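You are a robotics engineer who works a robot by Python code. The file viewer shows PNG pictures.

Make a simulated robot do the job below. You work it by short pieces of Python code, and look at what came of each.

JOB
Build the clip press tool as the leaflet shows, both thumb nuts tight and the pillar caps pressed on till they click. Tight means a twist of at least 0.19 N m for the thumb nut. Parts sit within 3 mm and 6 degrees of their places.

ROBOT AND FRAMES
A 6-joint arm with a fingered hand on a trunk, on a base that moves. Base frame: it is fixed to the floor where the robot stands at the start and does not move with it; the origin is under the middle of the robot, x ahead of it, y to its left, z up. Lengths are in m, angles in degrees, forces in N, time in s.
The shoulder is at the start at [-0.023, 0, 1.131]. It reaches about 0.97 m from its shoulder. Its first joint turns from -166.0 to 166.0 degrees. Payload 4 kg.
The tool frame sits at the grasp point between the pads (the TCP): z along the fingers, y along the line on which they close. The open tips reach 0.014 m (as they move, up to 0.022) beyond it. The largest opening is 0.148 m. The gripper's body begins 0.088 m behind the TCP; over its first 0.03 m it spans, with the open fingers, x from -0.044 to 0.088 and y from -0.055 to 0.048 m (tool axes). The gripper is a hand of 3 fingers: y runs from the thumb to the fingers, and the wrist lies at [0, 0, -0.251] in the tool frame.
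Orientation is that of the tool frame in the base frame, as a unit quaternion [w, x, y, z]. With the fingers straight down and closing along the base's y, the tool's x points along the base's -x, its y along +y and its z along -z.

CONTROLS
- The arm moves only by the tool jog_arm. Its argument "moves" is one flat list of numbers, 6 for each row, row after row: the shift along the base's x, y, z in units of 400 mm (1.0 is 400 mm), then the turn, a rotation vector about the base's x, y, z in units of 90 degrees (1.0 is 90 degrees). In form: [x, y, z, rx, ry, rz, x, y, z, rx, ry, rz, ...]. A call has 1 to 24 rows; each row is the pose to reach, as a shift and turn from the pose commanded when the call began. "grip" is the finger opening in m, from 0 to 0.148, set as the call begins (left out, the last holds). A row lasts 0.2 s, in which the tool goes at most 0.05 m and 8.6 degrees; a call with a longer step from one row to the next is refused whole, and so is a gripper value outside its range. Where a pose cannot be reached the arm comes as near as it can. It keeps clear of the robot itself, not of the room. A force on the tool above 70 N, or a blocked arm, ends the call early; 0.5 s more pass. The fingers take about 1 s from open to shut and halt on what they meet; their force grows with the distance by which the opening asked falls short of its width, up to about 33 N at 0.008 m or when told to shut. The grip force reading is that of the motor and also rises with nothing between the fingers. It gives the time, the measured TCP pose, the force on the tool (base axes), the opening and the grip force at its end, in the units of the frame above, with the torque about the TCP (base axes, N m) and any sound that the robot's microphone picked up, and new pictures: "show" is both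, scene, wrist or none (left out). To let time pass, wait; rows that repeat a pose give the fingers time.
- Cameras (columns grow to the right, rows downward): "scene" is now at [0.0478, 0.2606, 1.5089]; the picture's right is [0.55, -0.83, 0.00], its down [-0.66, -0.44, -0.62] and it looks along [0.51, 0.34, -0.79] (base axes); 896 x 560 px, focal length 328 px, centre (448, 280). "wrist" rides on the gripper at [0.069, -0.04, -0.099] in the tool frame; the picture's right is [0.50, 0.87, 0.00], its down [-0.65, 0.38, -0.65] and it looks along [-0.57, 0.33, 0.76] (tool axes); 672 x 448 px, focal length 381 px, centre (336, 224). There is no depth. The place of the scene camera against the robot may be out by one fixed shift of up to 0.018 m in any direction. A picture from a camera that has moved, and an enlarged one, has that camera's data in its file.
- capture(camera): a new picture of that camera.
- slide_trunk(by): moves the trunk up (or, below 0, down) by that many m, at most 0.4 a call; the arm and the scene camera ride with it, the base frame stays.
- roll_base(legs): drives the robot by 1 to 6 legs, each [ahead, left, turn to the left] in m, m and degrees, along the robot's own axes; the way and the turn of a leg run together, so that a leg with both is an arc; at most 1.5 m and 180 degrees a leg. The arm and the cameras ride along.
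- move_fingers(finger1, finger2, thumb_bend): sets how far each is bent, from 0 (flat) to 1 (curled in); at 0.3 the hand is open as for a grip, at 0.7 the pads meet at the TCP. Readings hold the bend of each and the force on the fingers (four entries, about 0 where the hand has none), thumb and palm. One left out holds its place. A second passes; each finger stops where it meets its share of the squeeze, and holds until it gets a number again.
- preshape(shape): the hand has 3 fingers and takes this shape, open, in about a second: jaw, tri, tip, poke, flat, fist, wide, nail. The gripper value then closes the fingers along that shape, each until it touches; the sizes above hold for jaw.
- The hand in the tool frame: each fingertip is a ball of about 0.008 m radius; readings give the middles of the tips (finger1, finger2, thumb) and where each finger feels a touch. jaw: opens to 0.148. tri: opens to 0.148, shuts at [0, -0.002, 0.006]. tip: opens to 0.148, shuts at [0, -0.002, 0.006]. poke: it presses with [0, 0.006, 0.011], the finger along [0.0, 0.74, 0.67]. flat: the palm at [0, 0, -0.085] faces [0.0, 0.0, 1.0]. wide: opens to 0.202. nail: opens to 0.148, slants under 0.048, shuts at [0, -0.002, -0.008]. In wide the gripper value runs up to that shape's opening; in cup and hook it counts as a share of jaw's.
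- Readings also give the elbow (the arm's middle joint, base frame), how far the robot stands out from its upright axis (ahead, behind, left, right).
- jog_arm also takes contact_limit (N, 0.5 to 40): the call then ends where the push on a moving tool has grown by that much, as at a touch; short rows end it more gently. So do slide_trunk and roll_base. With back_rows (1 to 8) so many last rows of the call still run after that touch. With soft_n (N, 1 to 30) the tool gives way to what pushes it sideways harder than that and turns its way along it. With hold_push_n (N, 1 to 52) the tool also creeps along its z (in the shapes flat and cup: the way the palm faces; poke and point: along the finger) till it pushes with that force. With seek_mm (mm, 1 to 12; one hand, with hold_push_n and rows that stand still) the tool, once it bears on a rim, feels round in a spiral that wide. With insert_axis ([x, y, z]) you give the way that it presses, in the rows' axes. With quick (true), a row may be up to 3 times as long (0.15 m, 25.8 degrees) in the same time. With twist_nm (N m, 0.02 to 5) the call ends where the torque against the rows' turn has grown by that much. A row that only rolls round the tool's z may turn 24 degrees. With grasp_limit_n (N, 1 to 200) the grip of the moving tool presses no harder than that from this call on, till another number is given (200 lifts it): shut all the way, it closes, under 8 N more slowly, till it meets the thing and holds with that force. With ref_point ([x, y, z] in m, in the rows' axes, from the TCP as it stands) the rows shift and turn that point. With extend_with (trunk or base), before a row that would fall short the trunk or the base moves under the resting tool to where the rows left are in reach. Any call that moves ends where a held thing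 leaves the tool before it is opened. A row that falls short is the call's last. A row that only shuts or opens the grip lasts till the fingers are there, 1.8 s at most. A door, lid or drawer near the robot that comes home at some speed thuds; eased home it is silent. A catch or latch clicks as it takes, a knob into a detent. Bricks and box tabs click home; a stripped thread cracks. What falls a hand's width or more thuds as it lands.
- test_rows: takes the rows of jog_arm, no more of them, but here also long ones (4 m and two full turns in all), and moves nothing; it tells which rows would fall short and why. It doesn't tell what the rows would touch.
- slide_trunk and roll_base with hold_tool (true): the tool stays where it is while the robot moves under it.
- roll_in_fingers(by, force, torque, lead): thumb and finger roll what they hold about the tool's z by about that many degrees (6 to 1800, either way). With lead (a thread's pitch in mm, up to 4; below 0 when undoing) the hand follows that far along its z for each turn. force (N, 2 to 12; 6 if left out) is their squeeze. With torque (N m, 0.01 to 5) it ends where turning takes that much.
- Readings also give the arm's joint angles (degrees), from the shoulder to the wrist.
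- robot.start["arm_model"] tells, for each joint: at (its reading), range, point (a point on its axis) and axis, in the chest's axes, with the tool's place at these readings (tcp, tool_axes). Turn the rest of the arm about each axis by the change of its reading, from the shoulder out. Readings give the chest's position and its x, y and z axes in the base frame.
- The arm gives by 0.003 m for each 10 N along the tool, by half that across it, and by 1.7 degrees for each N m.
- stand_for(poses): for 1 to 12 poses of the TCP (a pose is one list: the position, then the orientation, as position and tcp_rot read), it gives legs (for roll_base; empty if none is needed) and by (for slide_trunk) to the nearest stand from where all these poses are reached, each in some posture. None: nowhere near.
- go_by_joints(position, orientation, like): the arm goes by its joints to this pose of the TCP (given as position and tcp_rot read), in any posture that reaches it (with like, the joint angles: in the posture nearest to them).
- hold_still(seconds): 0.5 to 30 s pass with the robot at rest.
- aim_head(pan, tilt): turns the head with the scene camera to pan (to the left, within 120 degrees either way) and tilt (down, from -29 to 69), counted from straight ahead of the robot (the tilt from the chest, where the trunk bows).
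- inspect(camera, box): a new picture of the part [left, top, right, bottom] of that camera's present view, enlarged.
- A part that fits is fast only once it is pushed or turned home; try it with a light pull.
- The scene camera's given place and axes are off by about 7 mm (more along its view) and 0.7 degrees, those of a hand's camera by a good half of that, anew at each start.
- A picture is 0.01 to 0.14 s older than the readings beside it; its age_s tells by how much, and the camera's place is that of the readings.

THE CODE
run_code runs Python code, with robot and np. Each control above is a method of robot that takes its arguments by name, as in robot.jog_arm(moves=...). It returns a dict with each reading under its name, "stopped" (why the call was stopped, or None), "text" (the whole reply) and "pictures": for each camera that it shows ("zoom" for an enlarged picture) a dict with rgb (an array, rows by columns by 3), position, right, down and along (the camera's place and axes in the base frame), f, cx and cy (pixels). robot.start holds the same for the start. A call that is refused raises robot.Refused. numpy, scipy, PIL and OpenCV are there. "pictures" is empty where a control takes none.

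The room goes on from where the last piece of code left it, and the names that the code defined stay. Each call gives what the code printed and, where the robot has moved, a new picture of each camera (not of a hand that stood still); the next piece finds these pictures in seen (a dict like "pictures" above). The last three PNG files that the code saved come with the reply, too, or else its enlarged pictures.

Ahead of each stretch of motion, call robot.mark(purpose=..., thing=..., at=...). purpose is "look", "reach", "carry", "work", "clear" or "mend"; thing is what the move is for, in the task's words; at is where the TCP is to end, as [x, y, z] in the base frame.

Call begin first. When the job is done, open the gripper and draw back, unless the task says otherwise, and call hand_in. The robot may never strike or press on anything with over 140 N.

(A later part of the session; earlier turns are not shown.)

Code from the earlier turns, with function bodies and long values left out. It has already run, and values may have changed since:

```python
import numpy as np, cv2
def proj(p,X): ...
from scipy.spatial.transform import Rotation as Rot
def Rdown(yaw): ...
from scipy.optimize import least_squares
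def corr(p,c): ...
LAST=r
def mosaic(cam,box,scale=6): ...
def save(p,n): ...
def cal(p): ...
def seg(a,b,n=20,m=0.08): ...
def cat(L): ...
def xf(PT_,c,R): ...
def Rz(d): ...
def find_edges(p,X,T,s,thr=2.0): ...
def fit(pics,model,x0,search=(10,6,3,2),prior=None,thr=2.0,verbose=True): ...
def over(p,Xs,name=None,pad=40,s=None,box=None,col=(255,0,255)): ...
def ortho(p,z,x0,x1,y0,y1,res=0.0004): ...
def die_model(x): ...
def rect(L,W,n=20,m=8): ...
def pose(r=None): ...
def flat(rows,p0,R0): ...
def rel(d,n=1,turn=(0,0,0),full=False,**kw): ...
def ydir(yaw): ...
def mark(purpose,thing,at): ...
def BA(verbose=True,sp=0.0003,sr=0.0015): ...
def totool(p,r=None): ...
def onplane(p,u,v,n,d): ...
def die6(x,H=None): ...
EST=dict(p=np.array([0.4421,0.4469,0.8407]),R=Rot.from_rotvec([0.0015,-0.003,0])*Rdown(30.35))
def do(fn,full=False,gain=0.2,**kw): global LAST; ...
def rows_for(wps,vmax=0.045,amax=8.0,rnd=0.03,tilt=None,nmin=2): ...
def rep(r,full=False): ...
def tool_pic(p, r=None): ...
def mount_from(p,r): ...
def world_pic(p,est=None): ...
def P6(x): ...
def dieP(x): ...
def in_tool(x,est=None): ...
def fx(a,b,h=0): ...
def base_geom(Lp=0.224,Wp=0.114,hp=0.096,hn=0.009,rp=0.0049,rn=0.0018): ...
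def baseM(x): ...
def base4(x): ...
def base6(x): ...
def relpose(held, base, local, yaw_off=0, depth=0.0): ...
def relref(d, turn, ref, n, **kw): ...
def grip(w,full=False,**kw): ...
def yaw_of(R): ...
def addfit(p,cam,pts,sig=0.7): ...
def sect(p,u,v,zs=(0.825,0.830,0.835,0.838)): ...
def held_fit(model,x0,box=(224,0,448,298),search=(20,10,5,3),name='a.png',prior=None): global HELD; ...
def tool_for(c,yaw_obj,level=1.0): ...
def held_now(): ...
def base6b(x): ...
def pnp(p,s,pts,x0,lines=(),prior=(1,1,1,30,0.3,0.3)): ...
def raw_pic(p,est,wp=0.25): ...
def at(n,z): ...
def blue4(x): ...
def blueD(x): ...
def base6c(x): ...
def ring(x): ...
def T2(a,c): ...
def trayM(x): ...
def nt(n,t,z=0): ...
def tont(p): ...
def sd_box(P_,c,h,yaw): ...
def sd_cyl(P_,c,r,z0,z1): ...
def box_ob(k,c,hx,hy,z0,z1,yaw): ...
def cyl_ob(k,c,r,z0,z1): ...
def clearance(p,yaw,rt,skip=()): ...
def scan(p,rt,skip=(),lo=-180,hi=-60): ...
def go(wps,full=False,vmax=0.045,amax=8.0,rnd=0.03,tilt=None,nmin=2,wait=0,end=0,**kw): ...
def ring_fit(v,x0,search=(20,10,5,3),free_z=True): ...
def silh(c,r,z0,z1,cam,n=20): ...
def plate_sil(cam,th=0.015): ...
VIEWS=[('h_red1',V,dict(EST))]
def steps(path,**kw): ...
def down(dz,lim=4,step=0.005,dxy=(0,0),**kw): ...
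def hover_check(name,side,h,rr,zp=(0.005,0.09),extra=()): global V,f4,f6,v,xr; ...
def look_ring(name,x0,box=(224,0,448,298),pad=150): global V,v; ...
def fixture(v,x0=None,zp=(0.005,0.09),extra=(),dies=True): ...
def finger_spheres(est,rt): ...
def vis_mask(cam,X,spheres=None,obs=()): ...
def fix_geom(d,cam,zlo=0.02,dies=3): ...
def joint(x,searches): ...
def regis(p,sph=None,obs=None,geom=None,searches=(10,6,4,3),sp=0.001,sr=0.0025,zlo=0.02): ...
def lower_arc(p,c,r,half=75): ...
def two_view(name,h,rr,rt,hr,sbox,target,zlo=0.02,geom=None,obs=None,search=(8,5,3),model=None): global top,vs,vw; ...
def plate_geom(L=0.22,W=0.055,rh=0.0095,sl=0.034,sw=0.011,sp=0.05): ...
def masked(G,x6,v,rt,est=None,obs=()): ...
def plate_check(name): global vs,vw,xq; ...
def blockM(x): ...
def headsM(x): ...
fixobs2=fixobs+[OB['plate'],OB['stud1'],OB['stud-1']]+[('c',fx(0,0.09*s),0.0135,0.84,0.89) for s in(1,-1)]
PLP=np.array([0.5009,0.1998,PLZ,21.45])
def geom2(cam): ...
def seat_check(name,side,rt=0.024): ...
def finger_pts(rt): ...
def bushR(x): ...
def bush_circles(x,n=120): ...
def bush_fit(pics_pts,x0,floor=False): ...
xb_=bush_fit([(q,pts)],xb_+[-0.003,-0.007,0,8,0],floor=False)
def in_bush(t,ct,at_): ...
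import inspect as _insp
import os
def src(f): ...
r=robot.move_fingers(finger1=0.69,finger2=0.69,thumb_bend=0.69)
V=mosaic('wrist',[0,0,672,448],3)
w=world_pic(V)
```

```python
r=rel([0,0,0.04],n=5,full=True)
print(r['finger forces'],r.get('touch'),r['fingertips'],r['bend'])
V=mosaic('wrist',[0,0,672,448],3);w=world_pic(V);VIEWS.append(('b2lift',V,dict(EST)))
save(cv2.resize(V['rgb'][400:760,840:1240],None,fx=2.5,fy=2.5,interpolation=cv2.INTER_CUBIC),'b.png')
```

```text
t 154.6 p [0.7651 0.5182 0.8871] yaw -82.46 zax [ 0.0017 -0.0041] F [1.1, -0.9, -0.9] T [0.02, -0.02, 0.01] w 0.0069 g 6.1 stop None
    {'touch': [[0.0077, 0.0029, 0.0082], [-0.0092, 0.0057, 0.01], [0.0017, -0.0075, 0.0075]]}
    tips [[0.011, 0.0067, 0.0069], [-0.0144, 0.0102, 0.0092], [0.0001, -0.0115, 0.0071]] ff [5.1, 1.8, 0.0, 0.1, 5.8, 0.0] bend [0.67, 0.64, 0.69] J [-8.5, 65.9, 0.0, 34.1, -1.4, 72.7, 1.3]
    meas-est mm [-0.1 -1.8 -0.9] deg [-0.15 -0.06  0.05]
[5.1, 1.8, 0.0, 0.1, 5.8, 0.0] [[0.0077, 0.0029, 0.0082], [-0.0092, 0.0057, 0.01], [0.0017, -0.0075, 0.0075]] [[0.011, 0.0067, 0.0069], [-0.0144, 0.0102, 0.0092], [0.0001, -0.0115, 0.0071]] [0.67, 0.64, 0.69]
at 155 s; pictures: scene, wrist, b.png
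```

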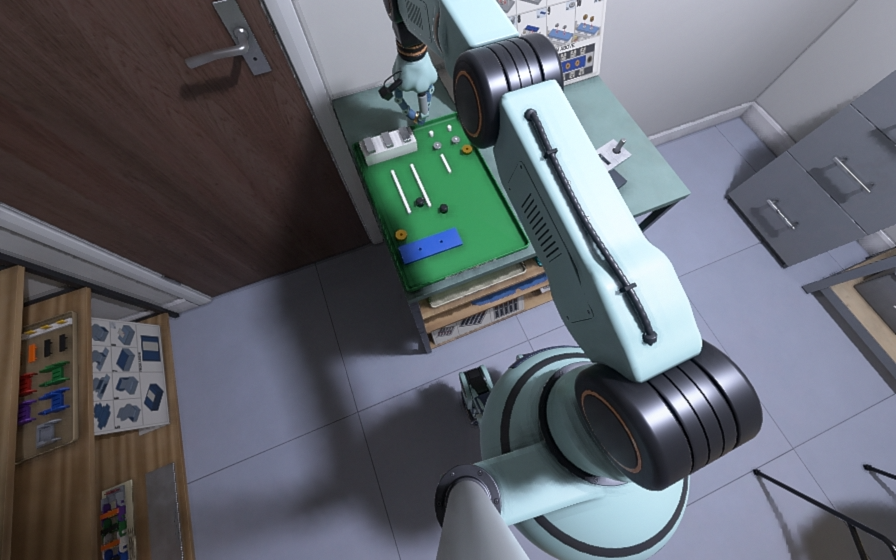

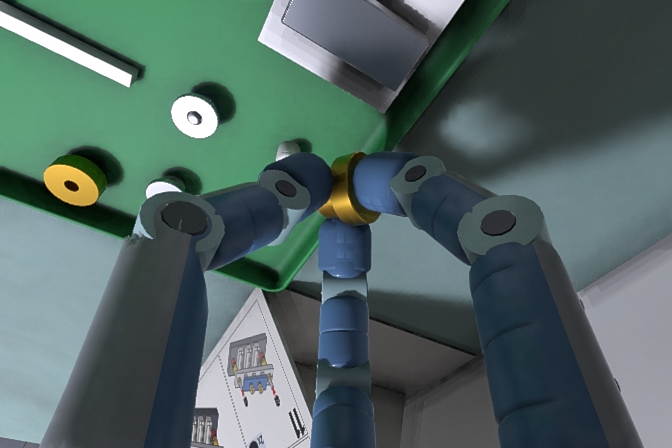

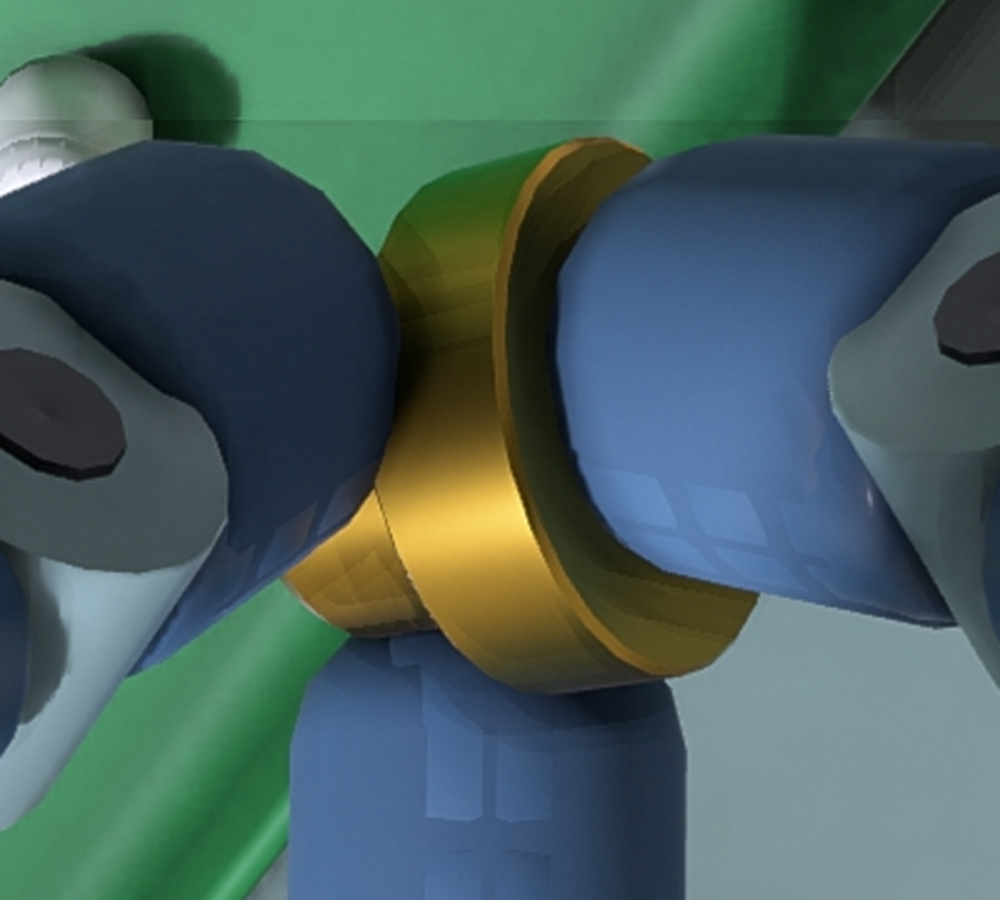

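```python
def P_(L): return [(840+u/2.5,400+v/2.5) for u,v in L]
pts={0:P_([(555,148),(518,200),(497,280),(494,370),(508,460),(545,560),(590,630),(640,672),(700,675),(610,138),(645,152),(755,605)]),
     1:P_([(420,190),(385,245),(378,495),(405,570),(440,630),(490,678)]),
     2:P_([(283,577),(310,608),(345,632)])}
x0=xb_.copy();x0[2]+=0.04
xh=bush_fit([(w,pts)],x0);print(xh)
over(w,bush_circles(xh),'a.png',box=[840,400,1240,760],s=2.5)
cT=EST['R'].inv().apply(xh[:3]-EST['p']);aT=EST['R'].inv().apply(bushR(xh).apply([0,0,1]))
print('flange top in tool',cT,'axis',aT,'azimuth',np.degrees(np.arctan2(aT[1],aT[0])),'tilt',np.degrees(np.arccos(-aT[2])))
for nm,t in zip(['f1','f2','th'],LAST['touch']):
    d=np.array(t)-cT;s=-d@aT;print(nm,'touch s %.1f r %.1f'%(s*1000,np.linalg.norm(d+s*aT)*1000))
for nm,t in zip(['f1','f2','th'],LAST['fingertips']):
    d=np.array(t)-cT;s=-d@aT;print(nm,'tip s %.1f r %.1f'%(s*1000,np.linalg.norm(d+s*aT)*1000))
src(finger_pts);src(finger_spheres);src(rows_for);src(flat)
```

```text
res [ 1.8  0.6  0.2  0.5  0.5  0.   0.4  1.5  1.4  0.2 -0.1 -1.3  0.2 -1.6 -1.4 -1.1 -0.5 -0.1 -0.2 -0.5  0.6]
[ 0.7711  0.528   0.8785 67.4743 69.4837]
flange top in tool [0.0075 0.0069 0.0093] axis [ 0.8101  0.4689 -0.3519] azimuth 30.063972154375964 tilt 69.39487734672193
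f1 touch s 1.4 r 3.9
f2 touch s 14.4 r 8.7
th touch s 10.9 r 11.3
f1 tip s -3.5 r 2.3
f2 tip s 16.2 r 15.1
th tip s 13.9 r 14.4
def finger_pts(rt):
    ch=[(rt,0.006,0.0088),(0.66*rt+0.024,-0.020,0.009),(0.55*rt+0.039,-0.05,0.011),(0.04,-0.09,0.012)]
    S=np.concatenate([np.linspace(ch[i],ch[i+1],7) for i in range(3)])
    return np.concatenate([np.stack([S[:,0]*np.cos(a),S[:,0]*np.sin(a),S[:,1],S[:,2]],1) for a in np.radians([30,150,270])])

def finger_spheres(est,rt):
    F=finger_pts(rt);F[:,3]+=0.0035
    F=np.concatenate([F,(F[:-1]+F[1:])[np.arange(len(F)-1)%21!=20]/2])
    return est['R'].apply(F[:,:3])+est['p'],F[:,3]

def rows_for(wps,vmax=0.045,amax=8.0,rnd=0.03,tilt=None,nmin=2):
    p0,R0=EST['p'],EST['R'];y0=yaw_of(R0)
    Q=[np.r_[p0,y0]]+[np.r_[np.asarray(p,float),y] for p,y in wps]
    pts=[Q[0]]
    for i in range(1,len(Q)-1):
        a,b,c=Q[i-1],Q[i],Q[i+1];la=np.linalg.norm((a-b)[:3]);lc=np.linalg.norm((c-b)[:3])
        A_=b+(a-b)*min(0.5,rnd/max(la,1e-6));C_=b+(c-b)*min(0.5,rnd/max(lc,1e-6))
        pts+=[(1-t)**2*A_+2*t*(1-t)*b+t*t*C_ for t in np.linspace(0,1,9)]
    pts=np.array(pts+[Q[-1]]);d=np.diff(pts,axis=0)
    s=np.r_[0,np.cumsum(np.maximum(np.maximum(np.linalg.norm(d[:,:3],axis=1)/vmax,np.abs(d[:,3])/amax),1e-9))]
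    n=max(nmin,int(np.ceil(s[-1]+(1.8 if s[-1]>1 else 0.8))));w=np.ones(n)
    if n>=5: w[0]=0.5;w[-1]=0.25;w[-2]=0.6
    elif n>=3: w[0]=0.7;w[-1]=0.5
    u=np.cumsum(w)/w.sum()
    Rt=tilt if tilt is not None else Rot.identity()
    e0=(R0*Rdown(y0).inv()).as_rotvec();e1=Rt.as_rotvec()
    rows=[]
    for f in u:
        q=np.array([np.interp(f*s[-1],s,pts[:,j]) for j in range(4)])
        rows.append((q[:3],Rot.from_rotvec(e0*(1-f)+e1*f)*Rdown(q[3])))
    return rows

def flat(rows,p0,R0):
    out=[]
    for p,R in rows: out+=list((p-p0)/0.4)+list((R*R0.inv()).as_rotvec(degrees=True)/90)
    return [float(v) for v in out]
at 155 s; pictures: a.png
```

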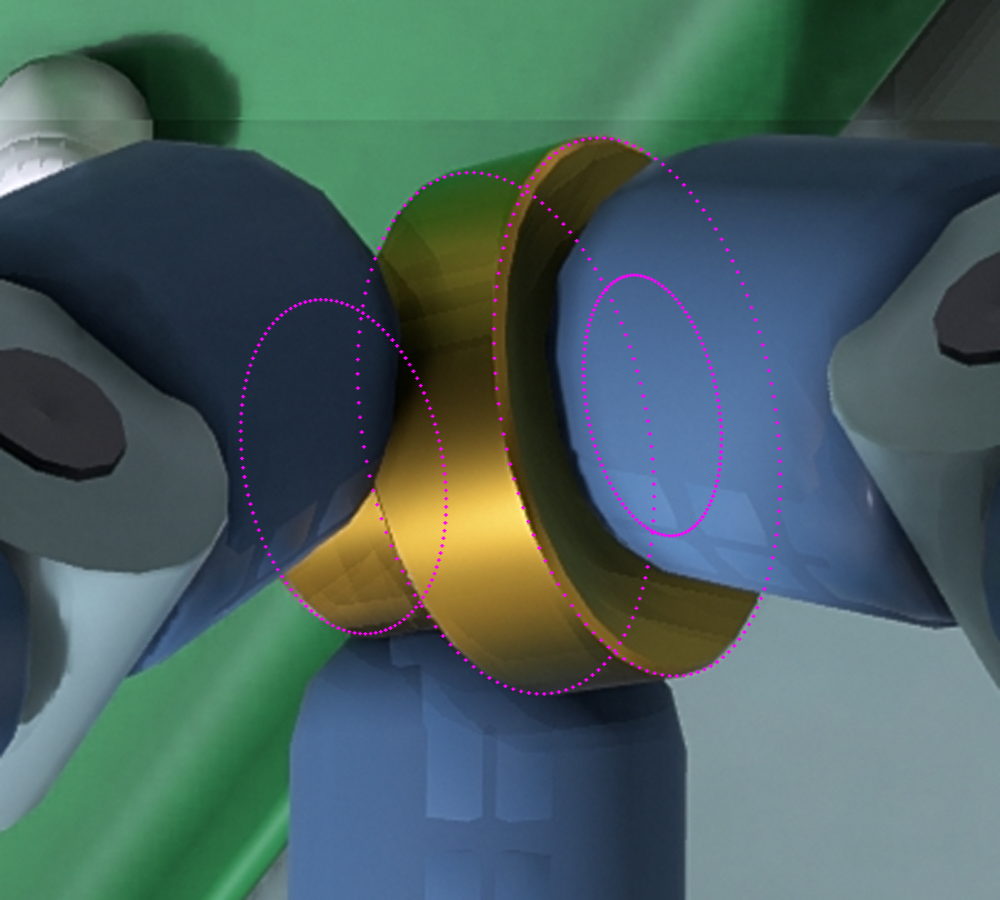

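```python
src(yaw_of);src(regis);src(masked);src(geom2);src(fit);print(fixobs2)
def swing(R):
    z=R.apply([0,0,1.]);ax=np.cross([0,0,-1.],z);s=np.linalg.norm(ax)
    return Rot.identity() if s<1e-9 else Rot.from_rotvec(ax/s*np.arctan2(s,-z[2]))
_yaw_old=yaw_of
def yaw_of(R): return _yaw_old(swing(R).inv()*R)
def align(a,b):
    ax=np.cross(a,b);s=np.linalg.norm(ax);return Rot.from_rotvec(ax/s*np.arctan2(s,np.dot(a,b)))
pr=fx(0,-0.09);print(pr)
for yw in(-95,-82.5,-75,-60):
    T=align(Rdown(yw).apply(aT),[0,0,1.]);Rt=T*Rdown(yw)
    pt=np.r_[pr[:2],0.9362+0.009+0.019]-Rt.apply(cT)
    rows=rows_for([(np.r_[0.74,0.48,0.96],-82.5),(pt+[0.01,0.02,0.035],yw),(pt,yw)],tilt=T)
    rows.append((pt-[0,0,0.022],Rt))
    print(yw,len(rows),pt,'wrist',pt+Rt.apply([0,0,-0.251]),robot.test_rows(moves=flat(rows,EST['p'],EST['R']))['text'])
save(V['rgb'][::4,::4],'a.png')
```

```text
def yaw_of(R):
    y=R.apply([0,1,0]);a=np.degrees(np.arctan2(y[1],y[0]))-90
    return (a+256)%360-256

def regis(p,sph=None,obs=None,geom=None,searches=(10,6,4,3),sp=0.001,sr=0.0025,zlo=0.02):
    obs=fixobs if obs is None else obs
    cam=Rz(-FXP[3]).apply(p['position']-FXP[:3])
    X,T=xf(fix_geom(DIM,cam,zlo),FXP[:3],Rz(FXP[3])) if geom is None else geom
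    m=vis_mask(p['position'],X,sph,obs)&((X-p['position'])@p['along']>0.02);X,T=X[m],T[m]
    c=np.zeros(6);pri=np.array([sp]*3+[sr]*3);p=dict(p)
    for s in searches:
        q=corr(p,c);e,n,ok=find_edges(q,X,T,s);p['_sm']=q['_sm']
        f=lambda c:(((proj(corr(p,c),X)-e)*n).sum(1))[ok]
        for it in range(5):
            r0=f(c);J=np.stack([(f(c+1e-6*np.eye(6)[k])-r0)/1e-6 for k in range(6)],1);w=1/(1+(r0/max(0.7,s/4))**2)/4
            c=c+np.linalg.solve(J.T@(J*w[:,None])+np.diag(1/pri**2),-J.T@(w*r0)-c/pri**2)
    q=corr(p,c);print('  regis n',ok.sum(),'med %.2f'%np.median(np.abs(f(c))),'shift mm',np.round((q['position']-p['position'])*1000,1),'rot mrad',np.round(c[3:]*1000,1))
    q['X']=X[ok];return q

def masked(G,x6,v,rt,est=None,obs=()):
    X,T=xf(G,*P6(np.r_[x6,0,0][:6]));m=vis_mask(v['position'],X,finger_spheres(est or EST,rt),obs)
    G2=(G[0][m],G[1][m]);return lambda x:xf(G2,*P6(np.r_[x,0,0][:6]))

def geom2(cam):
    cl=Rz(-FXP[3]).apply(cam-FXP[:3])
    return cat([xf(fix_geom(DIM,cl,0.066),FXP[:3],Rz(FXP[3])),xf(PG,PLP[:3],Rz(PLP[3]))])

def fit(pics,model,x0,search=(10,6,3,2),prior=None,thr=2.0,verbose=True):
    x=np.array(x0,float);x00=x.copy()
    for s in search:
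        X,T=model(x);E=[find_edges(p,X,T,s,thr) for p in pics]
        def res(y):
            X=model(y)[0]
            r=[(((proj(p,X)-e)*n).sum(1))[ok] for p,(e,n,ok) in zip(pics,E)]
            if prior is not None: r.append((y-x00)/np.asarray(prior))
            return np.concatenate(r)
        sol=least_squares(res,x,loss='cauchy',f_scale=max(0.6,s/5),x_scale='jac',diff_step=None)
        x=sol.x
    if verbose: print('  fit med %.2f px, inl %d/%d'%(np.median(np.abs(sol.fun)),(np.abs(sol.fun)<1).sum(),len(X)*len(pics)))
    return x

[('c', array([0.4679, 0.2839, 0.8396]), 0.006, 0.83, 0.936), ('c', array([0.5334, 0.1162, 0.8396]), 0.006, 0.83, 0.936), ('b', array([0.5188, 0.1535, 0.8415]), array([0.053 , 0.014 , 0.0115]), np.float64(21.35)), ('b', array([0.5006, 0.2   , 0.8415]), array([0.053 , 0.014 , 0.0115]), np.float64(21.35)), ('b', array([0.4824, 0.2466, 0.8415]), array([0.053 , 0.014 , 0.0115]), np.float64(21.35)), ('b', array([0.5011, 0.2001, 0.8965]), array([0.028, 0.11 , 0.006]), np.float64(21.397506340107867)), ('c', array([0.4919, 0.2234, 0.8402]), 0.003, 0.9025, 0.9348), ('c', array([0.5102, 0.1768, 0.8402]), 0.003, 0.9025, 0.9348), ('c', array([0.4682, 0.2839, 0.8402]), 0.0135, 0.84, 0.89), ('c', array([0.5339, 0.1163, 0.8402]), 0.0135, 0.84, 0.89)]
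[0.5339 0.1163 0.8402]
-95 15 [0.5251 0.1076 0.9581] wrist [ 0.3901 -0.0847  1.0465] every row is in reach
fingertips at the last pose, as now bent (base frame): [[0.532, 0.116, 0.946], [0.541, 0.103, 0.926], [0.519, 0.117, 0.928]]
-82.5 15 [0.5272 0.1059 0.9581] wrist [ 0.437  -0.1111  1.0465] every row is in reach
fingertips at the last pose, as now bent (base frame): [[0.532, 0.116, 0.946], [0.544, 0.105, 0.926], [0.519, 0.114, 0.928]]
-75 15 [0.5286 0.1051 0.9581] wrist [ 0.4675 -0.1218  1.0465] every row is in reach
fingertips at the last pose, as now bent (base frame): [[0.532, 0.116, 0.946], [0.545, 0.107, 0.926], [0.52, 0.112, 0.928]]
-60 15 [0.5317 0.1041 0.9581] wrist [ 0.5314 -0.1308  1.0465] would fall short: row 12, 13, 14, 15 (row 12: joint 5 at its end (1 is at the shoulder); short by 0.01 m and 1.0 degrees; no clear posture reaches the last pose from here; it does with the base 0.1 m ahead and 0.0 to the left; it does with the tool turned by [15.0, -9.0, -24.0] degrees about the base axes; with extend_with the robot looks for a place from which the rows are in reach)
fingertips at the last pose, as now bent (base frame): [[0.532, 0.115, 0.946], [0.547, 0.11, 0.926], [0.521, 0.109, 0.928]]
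at 155 s; pictures: scene, wrist, a.png
```

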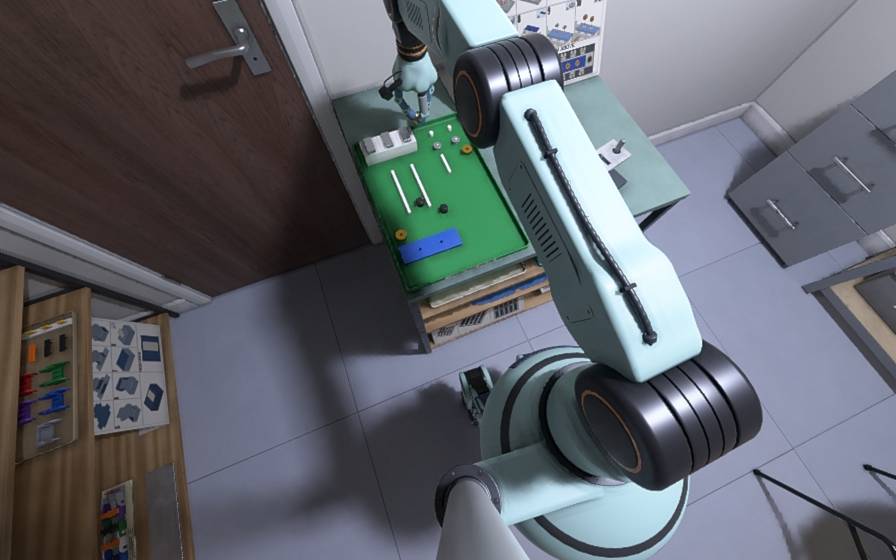

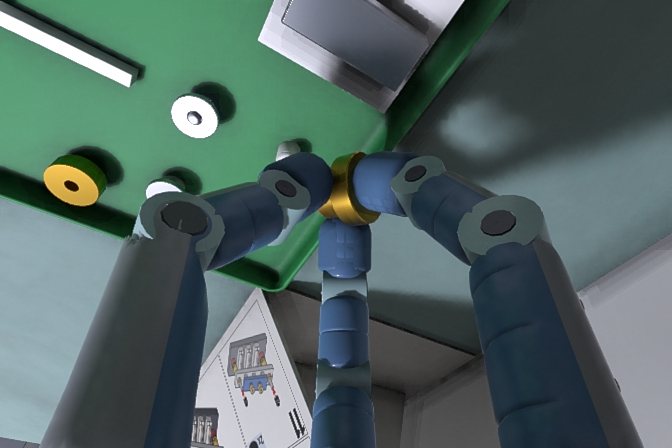

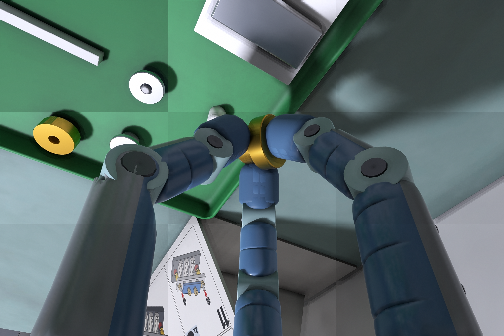

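```python
print([(j['range']) for j in robot.start['arm_model']['joints']] if 'joints' in robot.start['arm_model'] else robot.start['arm_model'])
yw=-95
T=align(Rdown(yw).apply(aT),[0,0,1.]);Rt=T*Rdown(yw)
pt=np.r_[pr[:2],0.9362+0.009+0.019]-Rt.apply(cT)
mark('carry','brass bush to the right pillar',pt-[0,0,0.02])
r=go([(np.r_[0.73,0.47,0.97],-84),(pt+[0.01,0.02,0.04],yw),(pt,yw)],tilt=T,vmax=0.04,full=True)
V=mosaic('wrist',[0,0,672,448],3);w=world_pic(V);VIEWS.append(('b2hover',V,dict(EST)))
Sx=mosaic('scene',[510,120,659,213],6)
save(Sx,'a.png')
save(V['rgb'][200:1200,500:1600],'b.png')
```

```text
{'at': [12.14, 0.68, 0.0, 97.21, 1.58, 75.0, -102.46], 'range': [[-164.0, 164.0], [-84.0, 118.0], [0.0, 0.0], [2.0, 147.0], [-164.0, 164.0], [-115.0, 115.0], [-172.0, 172.0]], 'point': [[0.03, 0.0, -0.1675], [0.03, 0.0, 0.0], [0.0313, -0.0003, 0.1123], [0.0715, -0.0089, 0.3739], [0.1837, -0.0331, 0.3964], [0.4113, -0.082, 0.3641], [0.4202, -0.082, 0.2947]], 'axis': [[0.0, 0.0, -1.0], [0.2103, 0.9776, 0.0], [0.0, 0.0, 0.0], [0.2103, 0.9776, 0.0], [0.9684, -0.2083, -0.1373], [0.2139, 0.9765, 0.0273], [0.1267, -0.0001, -0.9919]], 'slides': [False, False, False, False, False, False, False], 'tcp': [0.443, -0.082, 0.1155], 'tool_axes': [[-0.9919, 0.0, -0.1267], [0.0, 1.0, -0.0001], [0.1267, -0.0001, -0.9919]]}
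t 158.3 p [0.5247 0.1077 0.9588] yaw -94.84 zax [0.5354 0.7705] F [-0.2, -0.1, -0.8] T [0.02, 0.05, -0.03] w 0.0064 g 5.9 stop None
    {'touch': [[0.0089, 0.0021, 0.0068], [-0.0089, 0.0058, 0.0096], [0.0017, -0.0074, 0.0066]]}
    tips [[0.011, 0.0067, 0.0069], [-0.0137, 0.0093, 0.0094], [0.0, -0.0127, 0.0061]] ff [4.9, 1.4, 0.0, 0.1, 6.0, 0.1] bend [0.67, 0.64, 0.69] J [56.2, 56.4, 0.0, 79.1, 65.3, 91.5, -84.8]
    meas-est mm [-0.4  0.1  0.7] deg [ 0.36 -0.12  0.23]
at 158 s; pictures: scene, wrist, a.png, b.png
```

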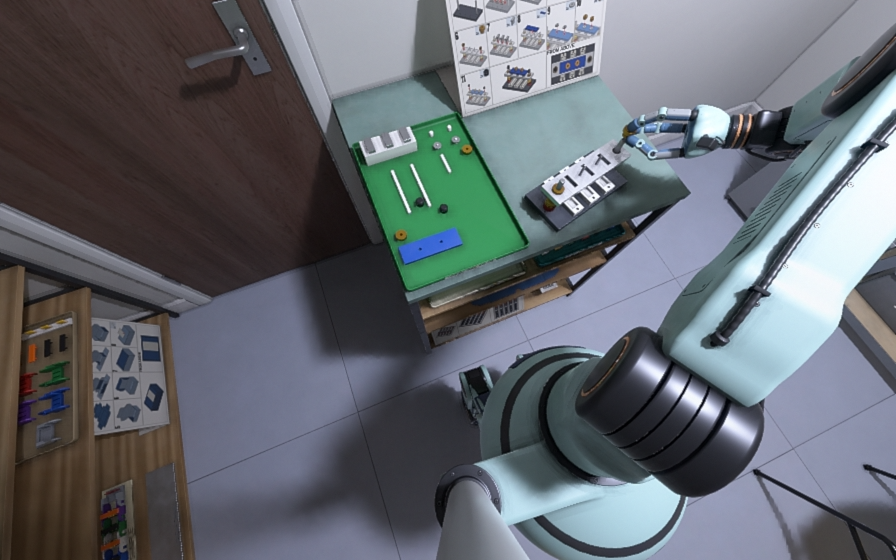

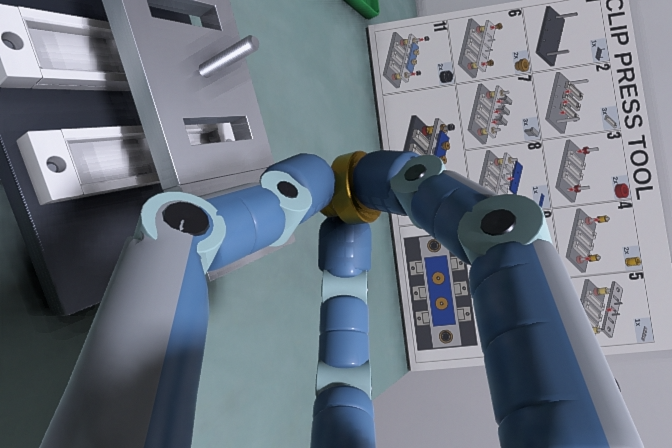

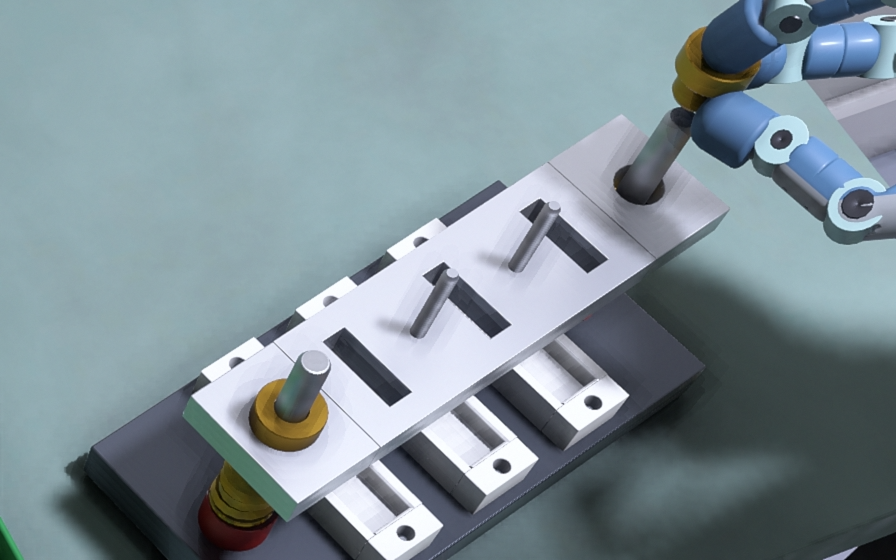

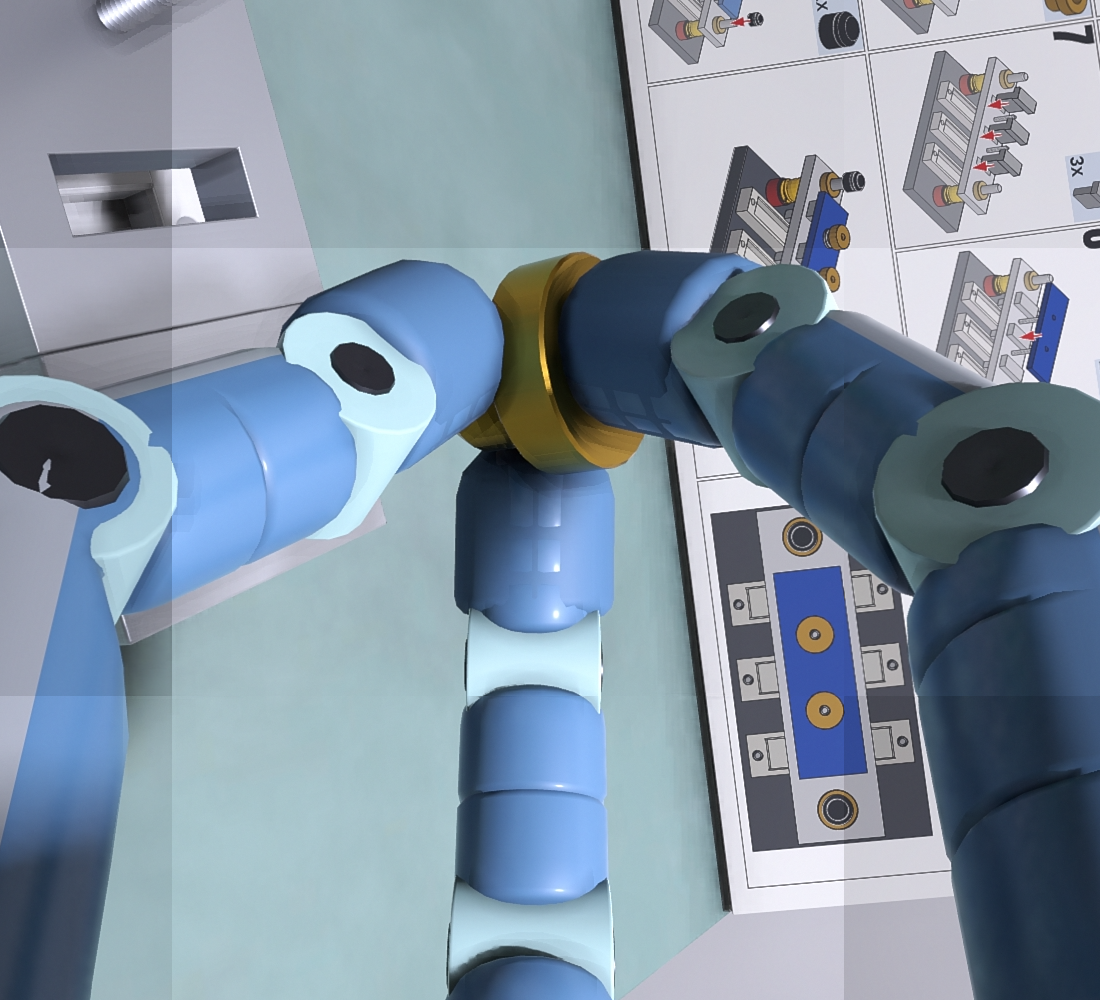

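```python
e=dict(EST)
Sx=mosaic('scene',[530,105,679,198],6);s=cal(Sx)
heldob=('c',pr,0.014,0.945,0.966)
vw=regis(w,finger_spheres(e,0.014),fixobs2+[heldob],geom=geom2(w['position']),sp=0.0015,sr=0.004)
vs=regis(s,finger_spheres(e,0.014),fixobs2+[heldob],sp=0.0005,sr=0.001,geom=geom2(s['position']))
xp=np.r_[e['R'].apply(cT)+e['p'],0,0]
over(vw,[vw['X']]+bush_circles(xp,40),'a.png',box=[0,0,1300,1000],s=0.9)
u,v_=proj(vs,xp[:3]);print(u,v_)
bxs=[int(u)-110,int(v_)-50,int(u)+70,int(v_)+170]
over(vs,[vs['X']]+bush_circles(xp,30),'b.png',box=bxs,s=5);print(bxs)
save(cv2.resize(V['rgb'][400:760,840:1240],None,fx=2.5,fy=2.5,interpolation=cv2.INTER_CUBIC),'c.png')
```

```text
regis n 46 med 0.79 shift mm [-0.3  0.   0.2] rot mrad [ 1.  -0.9  0.9]
  regis n 509 med 0.39 shift mm [-0.2  0.1  0.1] rot mrad [-0.6  0.3 -0.4]
605.5111081086962 145.340875088365
[495, 95, 675, 315]
at 158 s; pictures: a.png, b.png, c.png
```

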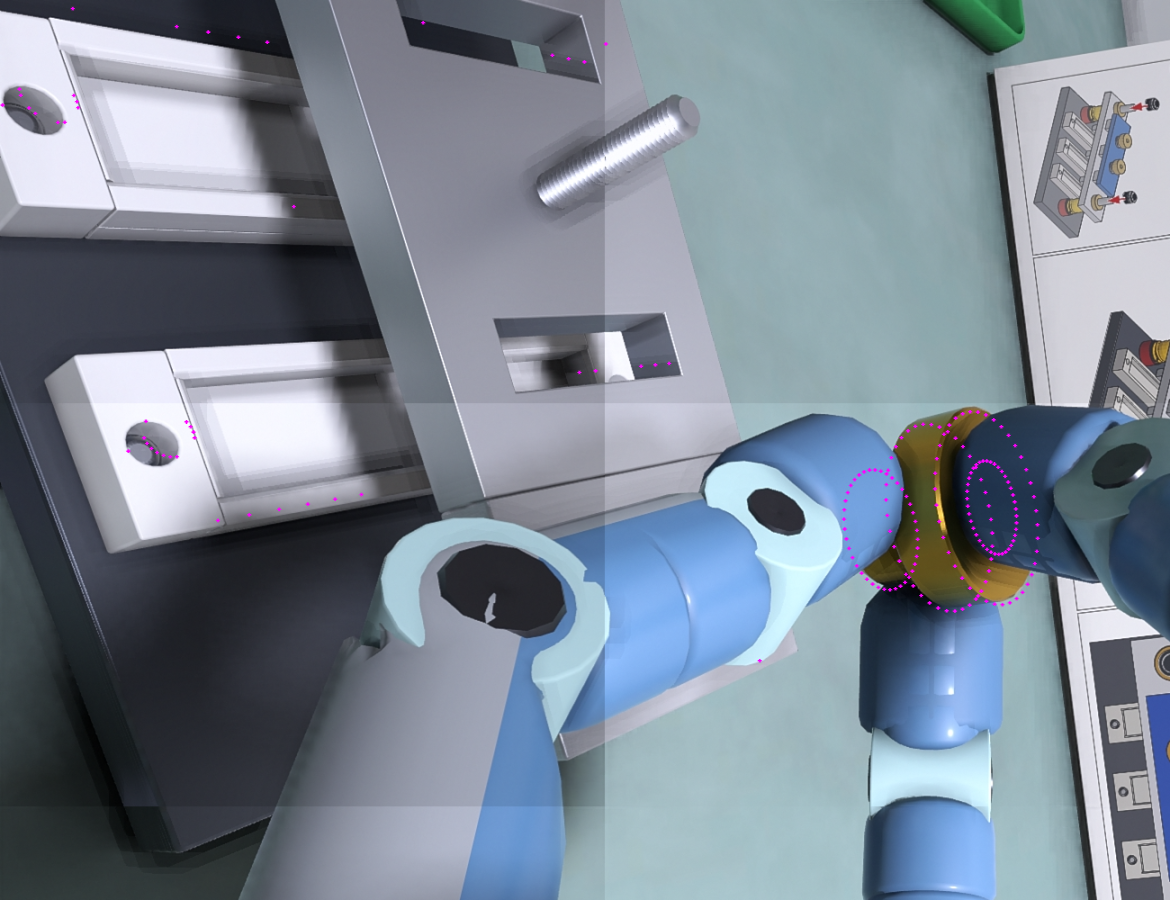

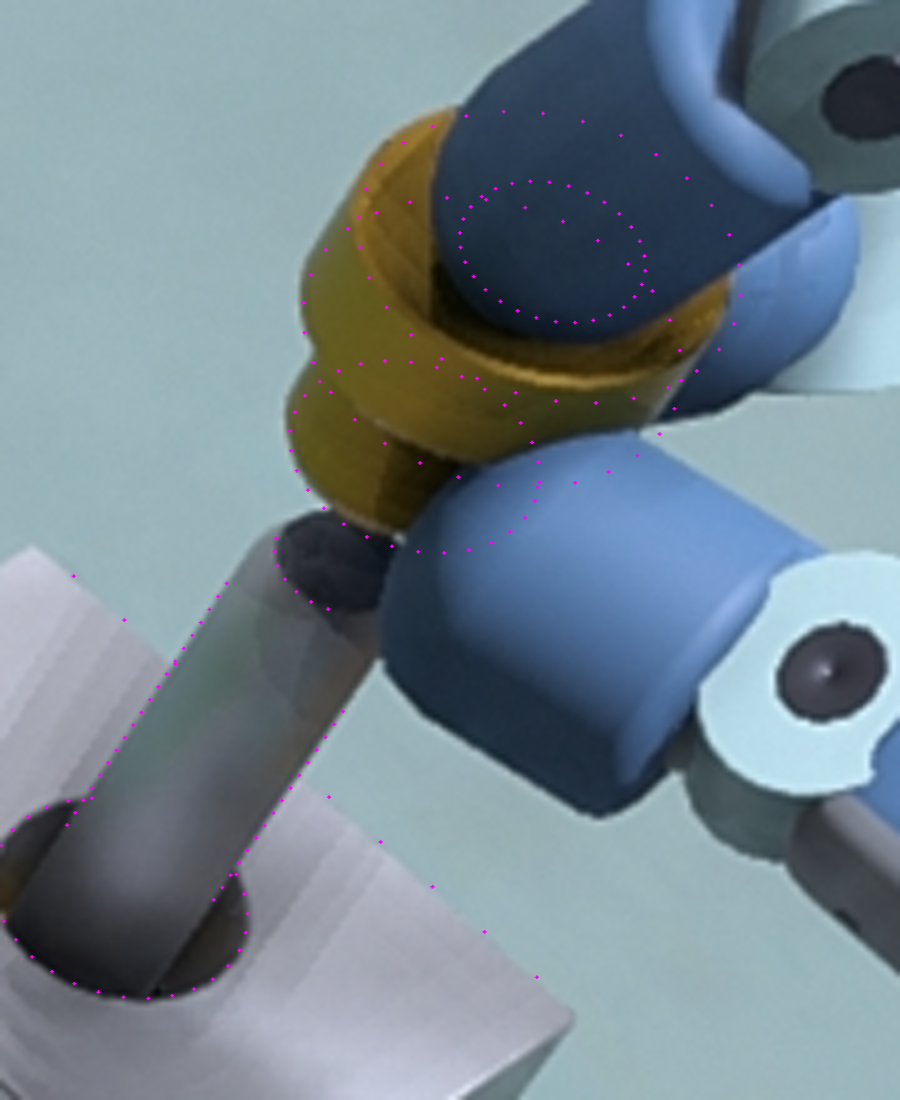

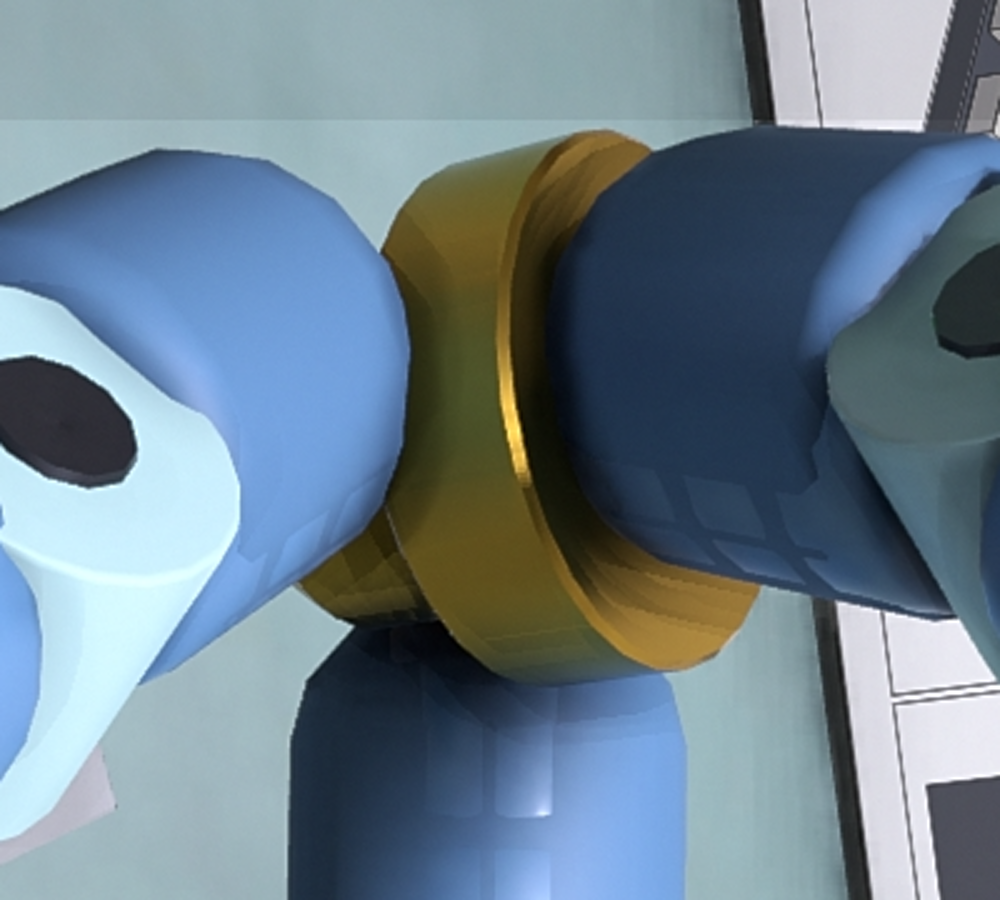

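```python
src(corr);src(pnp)
def pl(a,b,h=0): return Rz(PLP[3]).apply([a,b,h])+PLP[:3]
X=np.array([pl(-0.0174,-0.05+0.0054),pl(0.0174,-0.05+0.0054),pl(0.0174,-0.05-0.0054),pl(-0.0174,-0.05-0.0054),pl(0.0174,0.0054),pl(0.0174,-0.0054),pl(-0.0174,-0.0054),pl(0.028,-0.11),pl(-0.028,-0.11)])
U=np.array([(494,319),(666,313),(682,375),(516,393),(583,14),(600,83),(410,44),(796,650),(556,735)])/0.9
print(np.round(proj(w,X)-U,1))
pri=np.array([0.003]*3+[0.008]*3)
so=least_squares(lambda c:np.r_[((proj(corr(w,c),X)-U)/1.5).ravel(),c/pri],np.zeros(6),x_scale=pri);print(so.x*1000,np.round(so.fun,1))
w1=corr(w,so.x)
vw=regis(w1,finger_spheres(e,0.014),fixobs2+[heldob],geom=geom2(w['position']),sp=0.0015,sr=0.004,searches=(6,4,3))
print('total shift',(vw['position']-w['position'])*1000)
over(vw,[vw['X']]+bush_circles(xp,40),'a.png',box=[0,0,1300,1000],s=0.9)
ptsw={0:P_([(553,146),(520,195),(500,280),(498,370),(514,465),(548,560),(592,628),(645,667),(700,667),(605,131),(645,146),(755,600)]),
     1:P_([(420,186),(386,245),(390,512),(412,572),(445,630),(495,672)]),
     2:P_([(300,585),(322,608),(352,625)])}
S_=lambda L:[(bxs[0]+u/5,bxs[1]+v/5) for u,v in L]
ptss={0:S_([(440,111),(385,145),(357,200),(365,255),(400,310),(450,352),(510,380),(590,390),(660,378),(705,345),(728,300)]),
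      1:S_([(301,300),(312,345),(345,393),(390,430),(440,457)]),
      2:S_([(286,415),(294,460),(325,500),(385,532)])}
xh2=bush_fit([(vw,ptsw),(vs,ptss)],xp+[0,0,0,0,1]);print(xh2)
xw=bush_fit([(vw,ptsw)],xp+[0,0,0,0,1]);print('wrist only',xw)
for x_ in (xh2,xw):
    a_=bushR(x_).apply([0,0,1]);bot=x_[:3]-a_*0.019;print('axis',a_,'bottom',bot,'offset',(np.r_[pr[:2],0.9362]-bot)*1000)
over(vs,[vs['X']]+bush_circles(xh2,30),'b.png',box=bxs,s=5)
over(vw,bush_circles(xh2),'c.png',box=[840,400,1240,760],s=2.5)
```

```text
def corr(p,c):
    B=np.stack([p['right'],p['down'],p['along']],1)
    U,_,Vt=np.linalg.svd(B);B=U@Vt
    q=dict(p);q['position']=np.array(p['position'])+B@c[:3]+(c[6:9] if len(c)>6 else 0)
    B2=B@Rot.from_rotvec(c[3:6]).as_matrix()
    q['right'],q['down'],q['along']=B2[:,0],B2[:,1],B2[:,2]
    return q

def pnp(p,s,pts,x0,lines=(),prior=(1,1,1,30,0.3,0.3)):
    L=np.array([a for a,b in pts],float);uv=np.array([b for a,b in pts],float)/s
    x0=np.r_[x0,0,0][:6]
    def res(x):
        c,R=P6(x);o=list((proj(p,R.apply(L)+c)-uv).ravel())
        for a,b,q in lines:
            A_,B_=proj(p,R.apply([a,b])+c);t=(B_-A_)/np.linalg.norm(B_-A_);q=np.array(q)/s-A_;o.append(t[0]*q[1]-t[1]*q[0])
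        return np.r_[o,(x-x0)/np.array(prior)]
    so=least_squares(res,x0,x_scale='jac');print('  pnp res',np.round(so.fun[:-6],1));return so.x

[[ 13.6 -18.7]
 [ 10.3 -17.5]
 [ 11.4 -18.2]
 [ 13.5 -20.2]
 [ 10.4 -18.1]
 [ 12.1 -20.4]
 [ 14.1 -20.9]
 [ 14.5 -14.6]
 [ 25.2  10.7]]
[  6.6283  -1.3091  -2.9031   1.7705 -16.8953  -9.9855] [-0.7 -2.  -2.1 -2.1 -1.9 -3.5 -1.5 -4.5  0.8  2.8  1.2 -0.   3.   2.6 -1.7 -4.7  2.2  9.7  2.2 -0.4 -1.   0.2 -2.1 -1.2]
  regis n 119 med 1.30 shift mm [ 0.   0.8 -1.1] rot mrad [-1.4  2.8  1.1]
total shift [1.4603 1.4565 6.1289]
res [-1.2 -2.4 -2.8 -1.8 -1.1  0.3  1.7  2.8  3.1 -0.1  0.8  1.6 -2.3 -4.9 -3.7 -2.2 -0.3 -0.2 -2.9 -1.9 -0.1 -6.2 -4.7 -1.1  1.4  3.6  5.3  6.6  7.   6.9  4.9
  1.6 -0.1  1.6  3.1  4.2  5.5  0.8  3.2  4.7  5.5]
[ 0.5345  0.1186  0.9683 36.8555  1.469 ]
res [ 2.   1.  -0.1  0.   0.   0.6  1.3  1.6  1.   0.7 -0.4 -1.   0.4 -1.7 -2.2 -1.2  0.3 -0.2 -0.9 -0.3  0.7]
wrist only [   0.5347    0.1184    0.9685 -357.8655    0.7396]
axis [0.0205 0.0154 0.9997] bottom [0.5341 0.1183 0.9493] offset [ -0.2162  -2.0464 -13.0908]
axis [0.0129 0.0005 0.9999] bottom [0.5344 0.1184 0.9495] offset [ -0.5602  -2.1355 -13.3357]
at 158 s; pictures: a.png, b.png, c.png
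```

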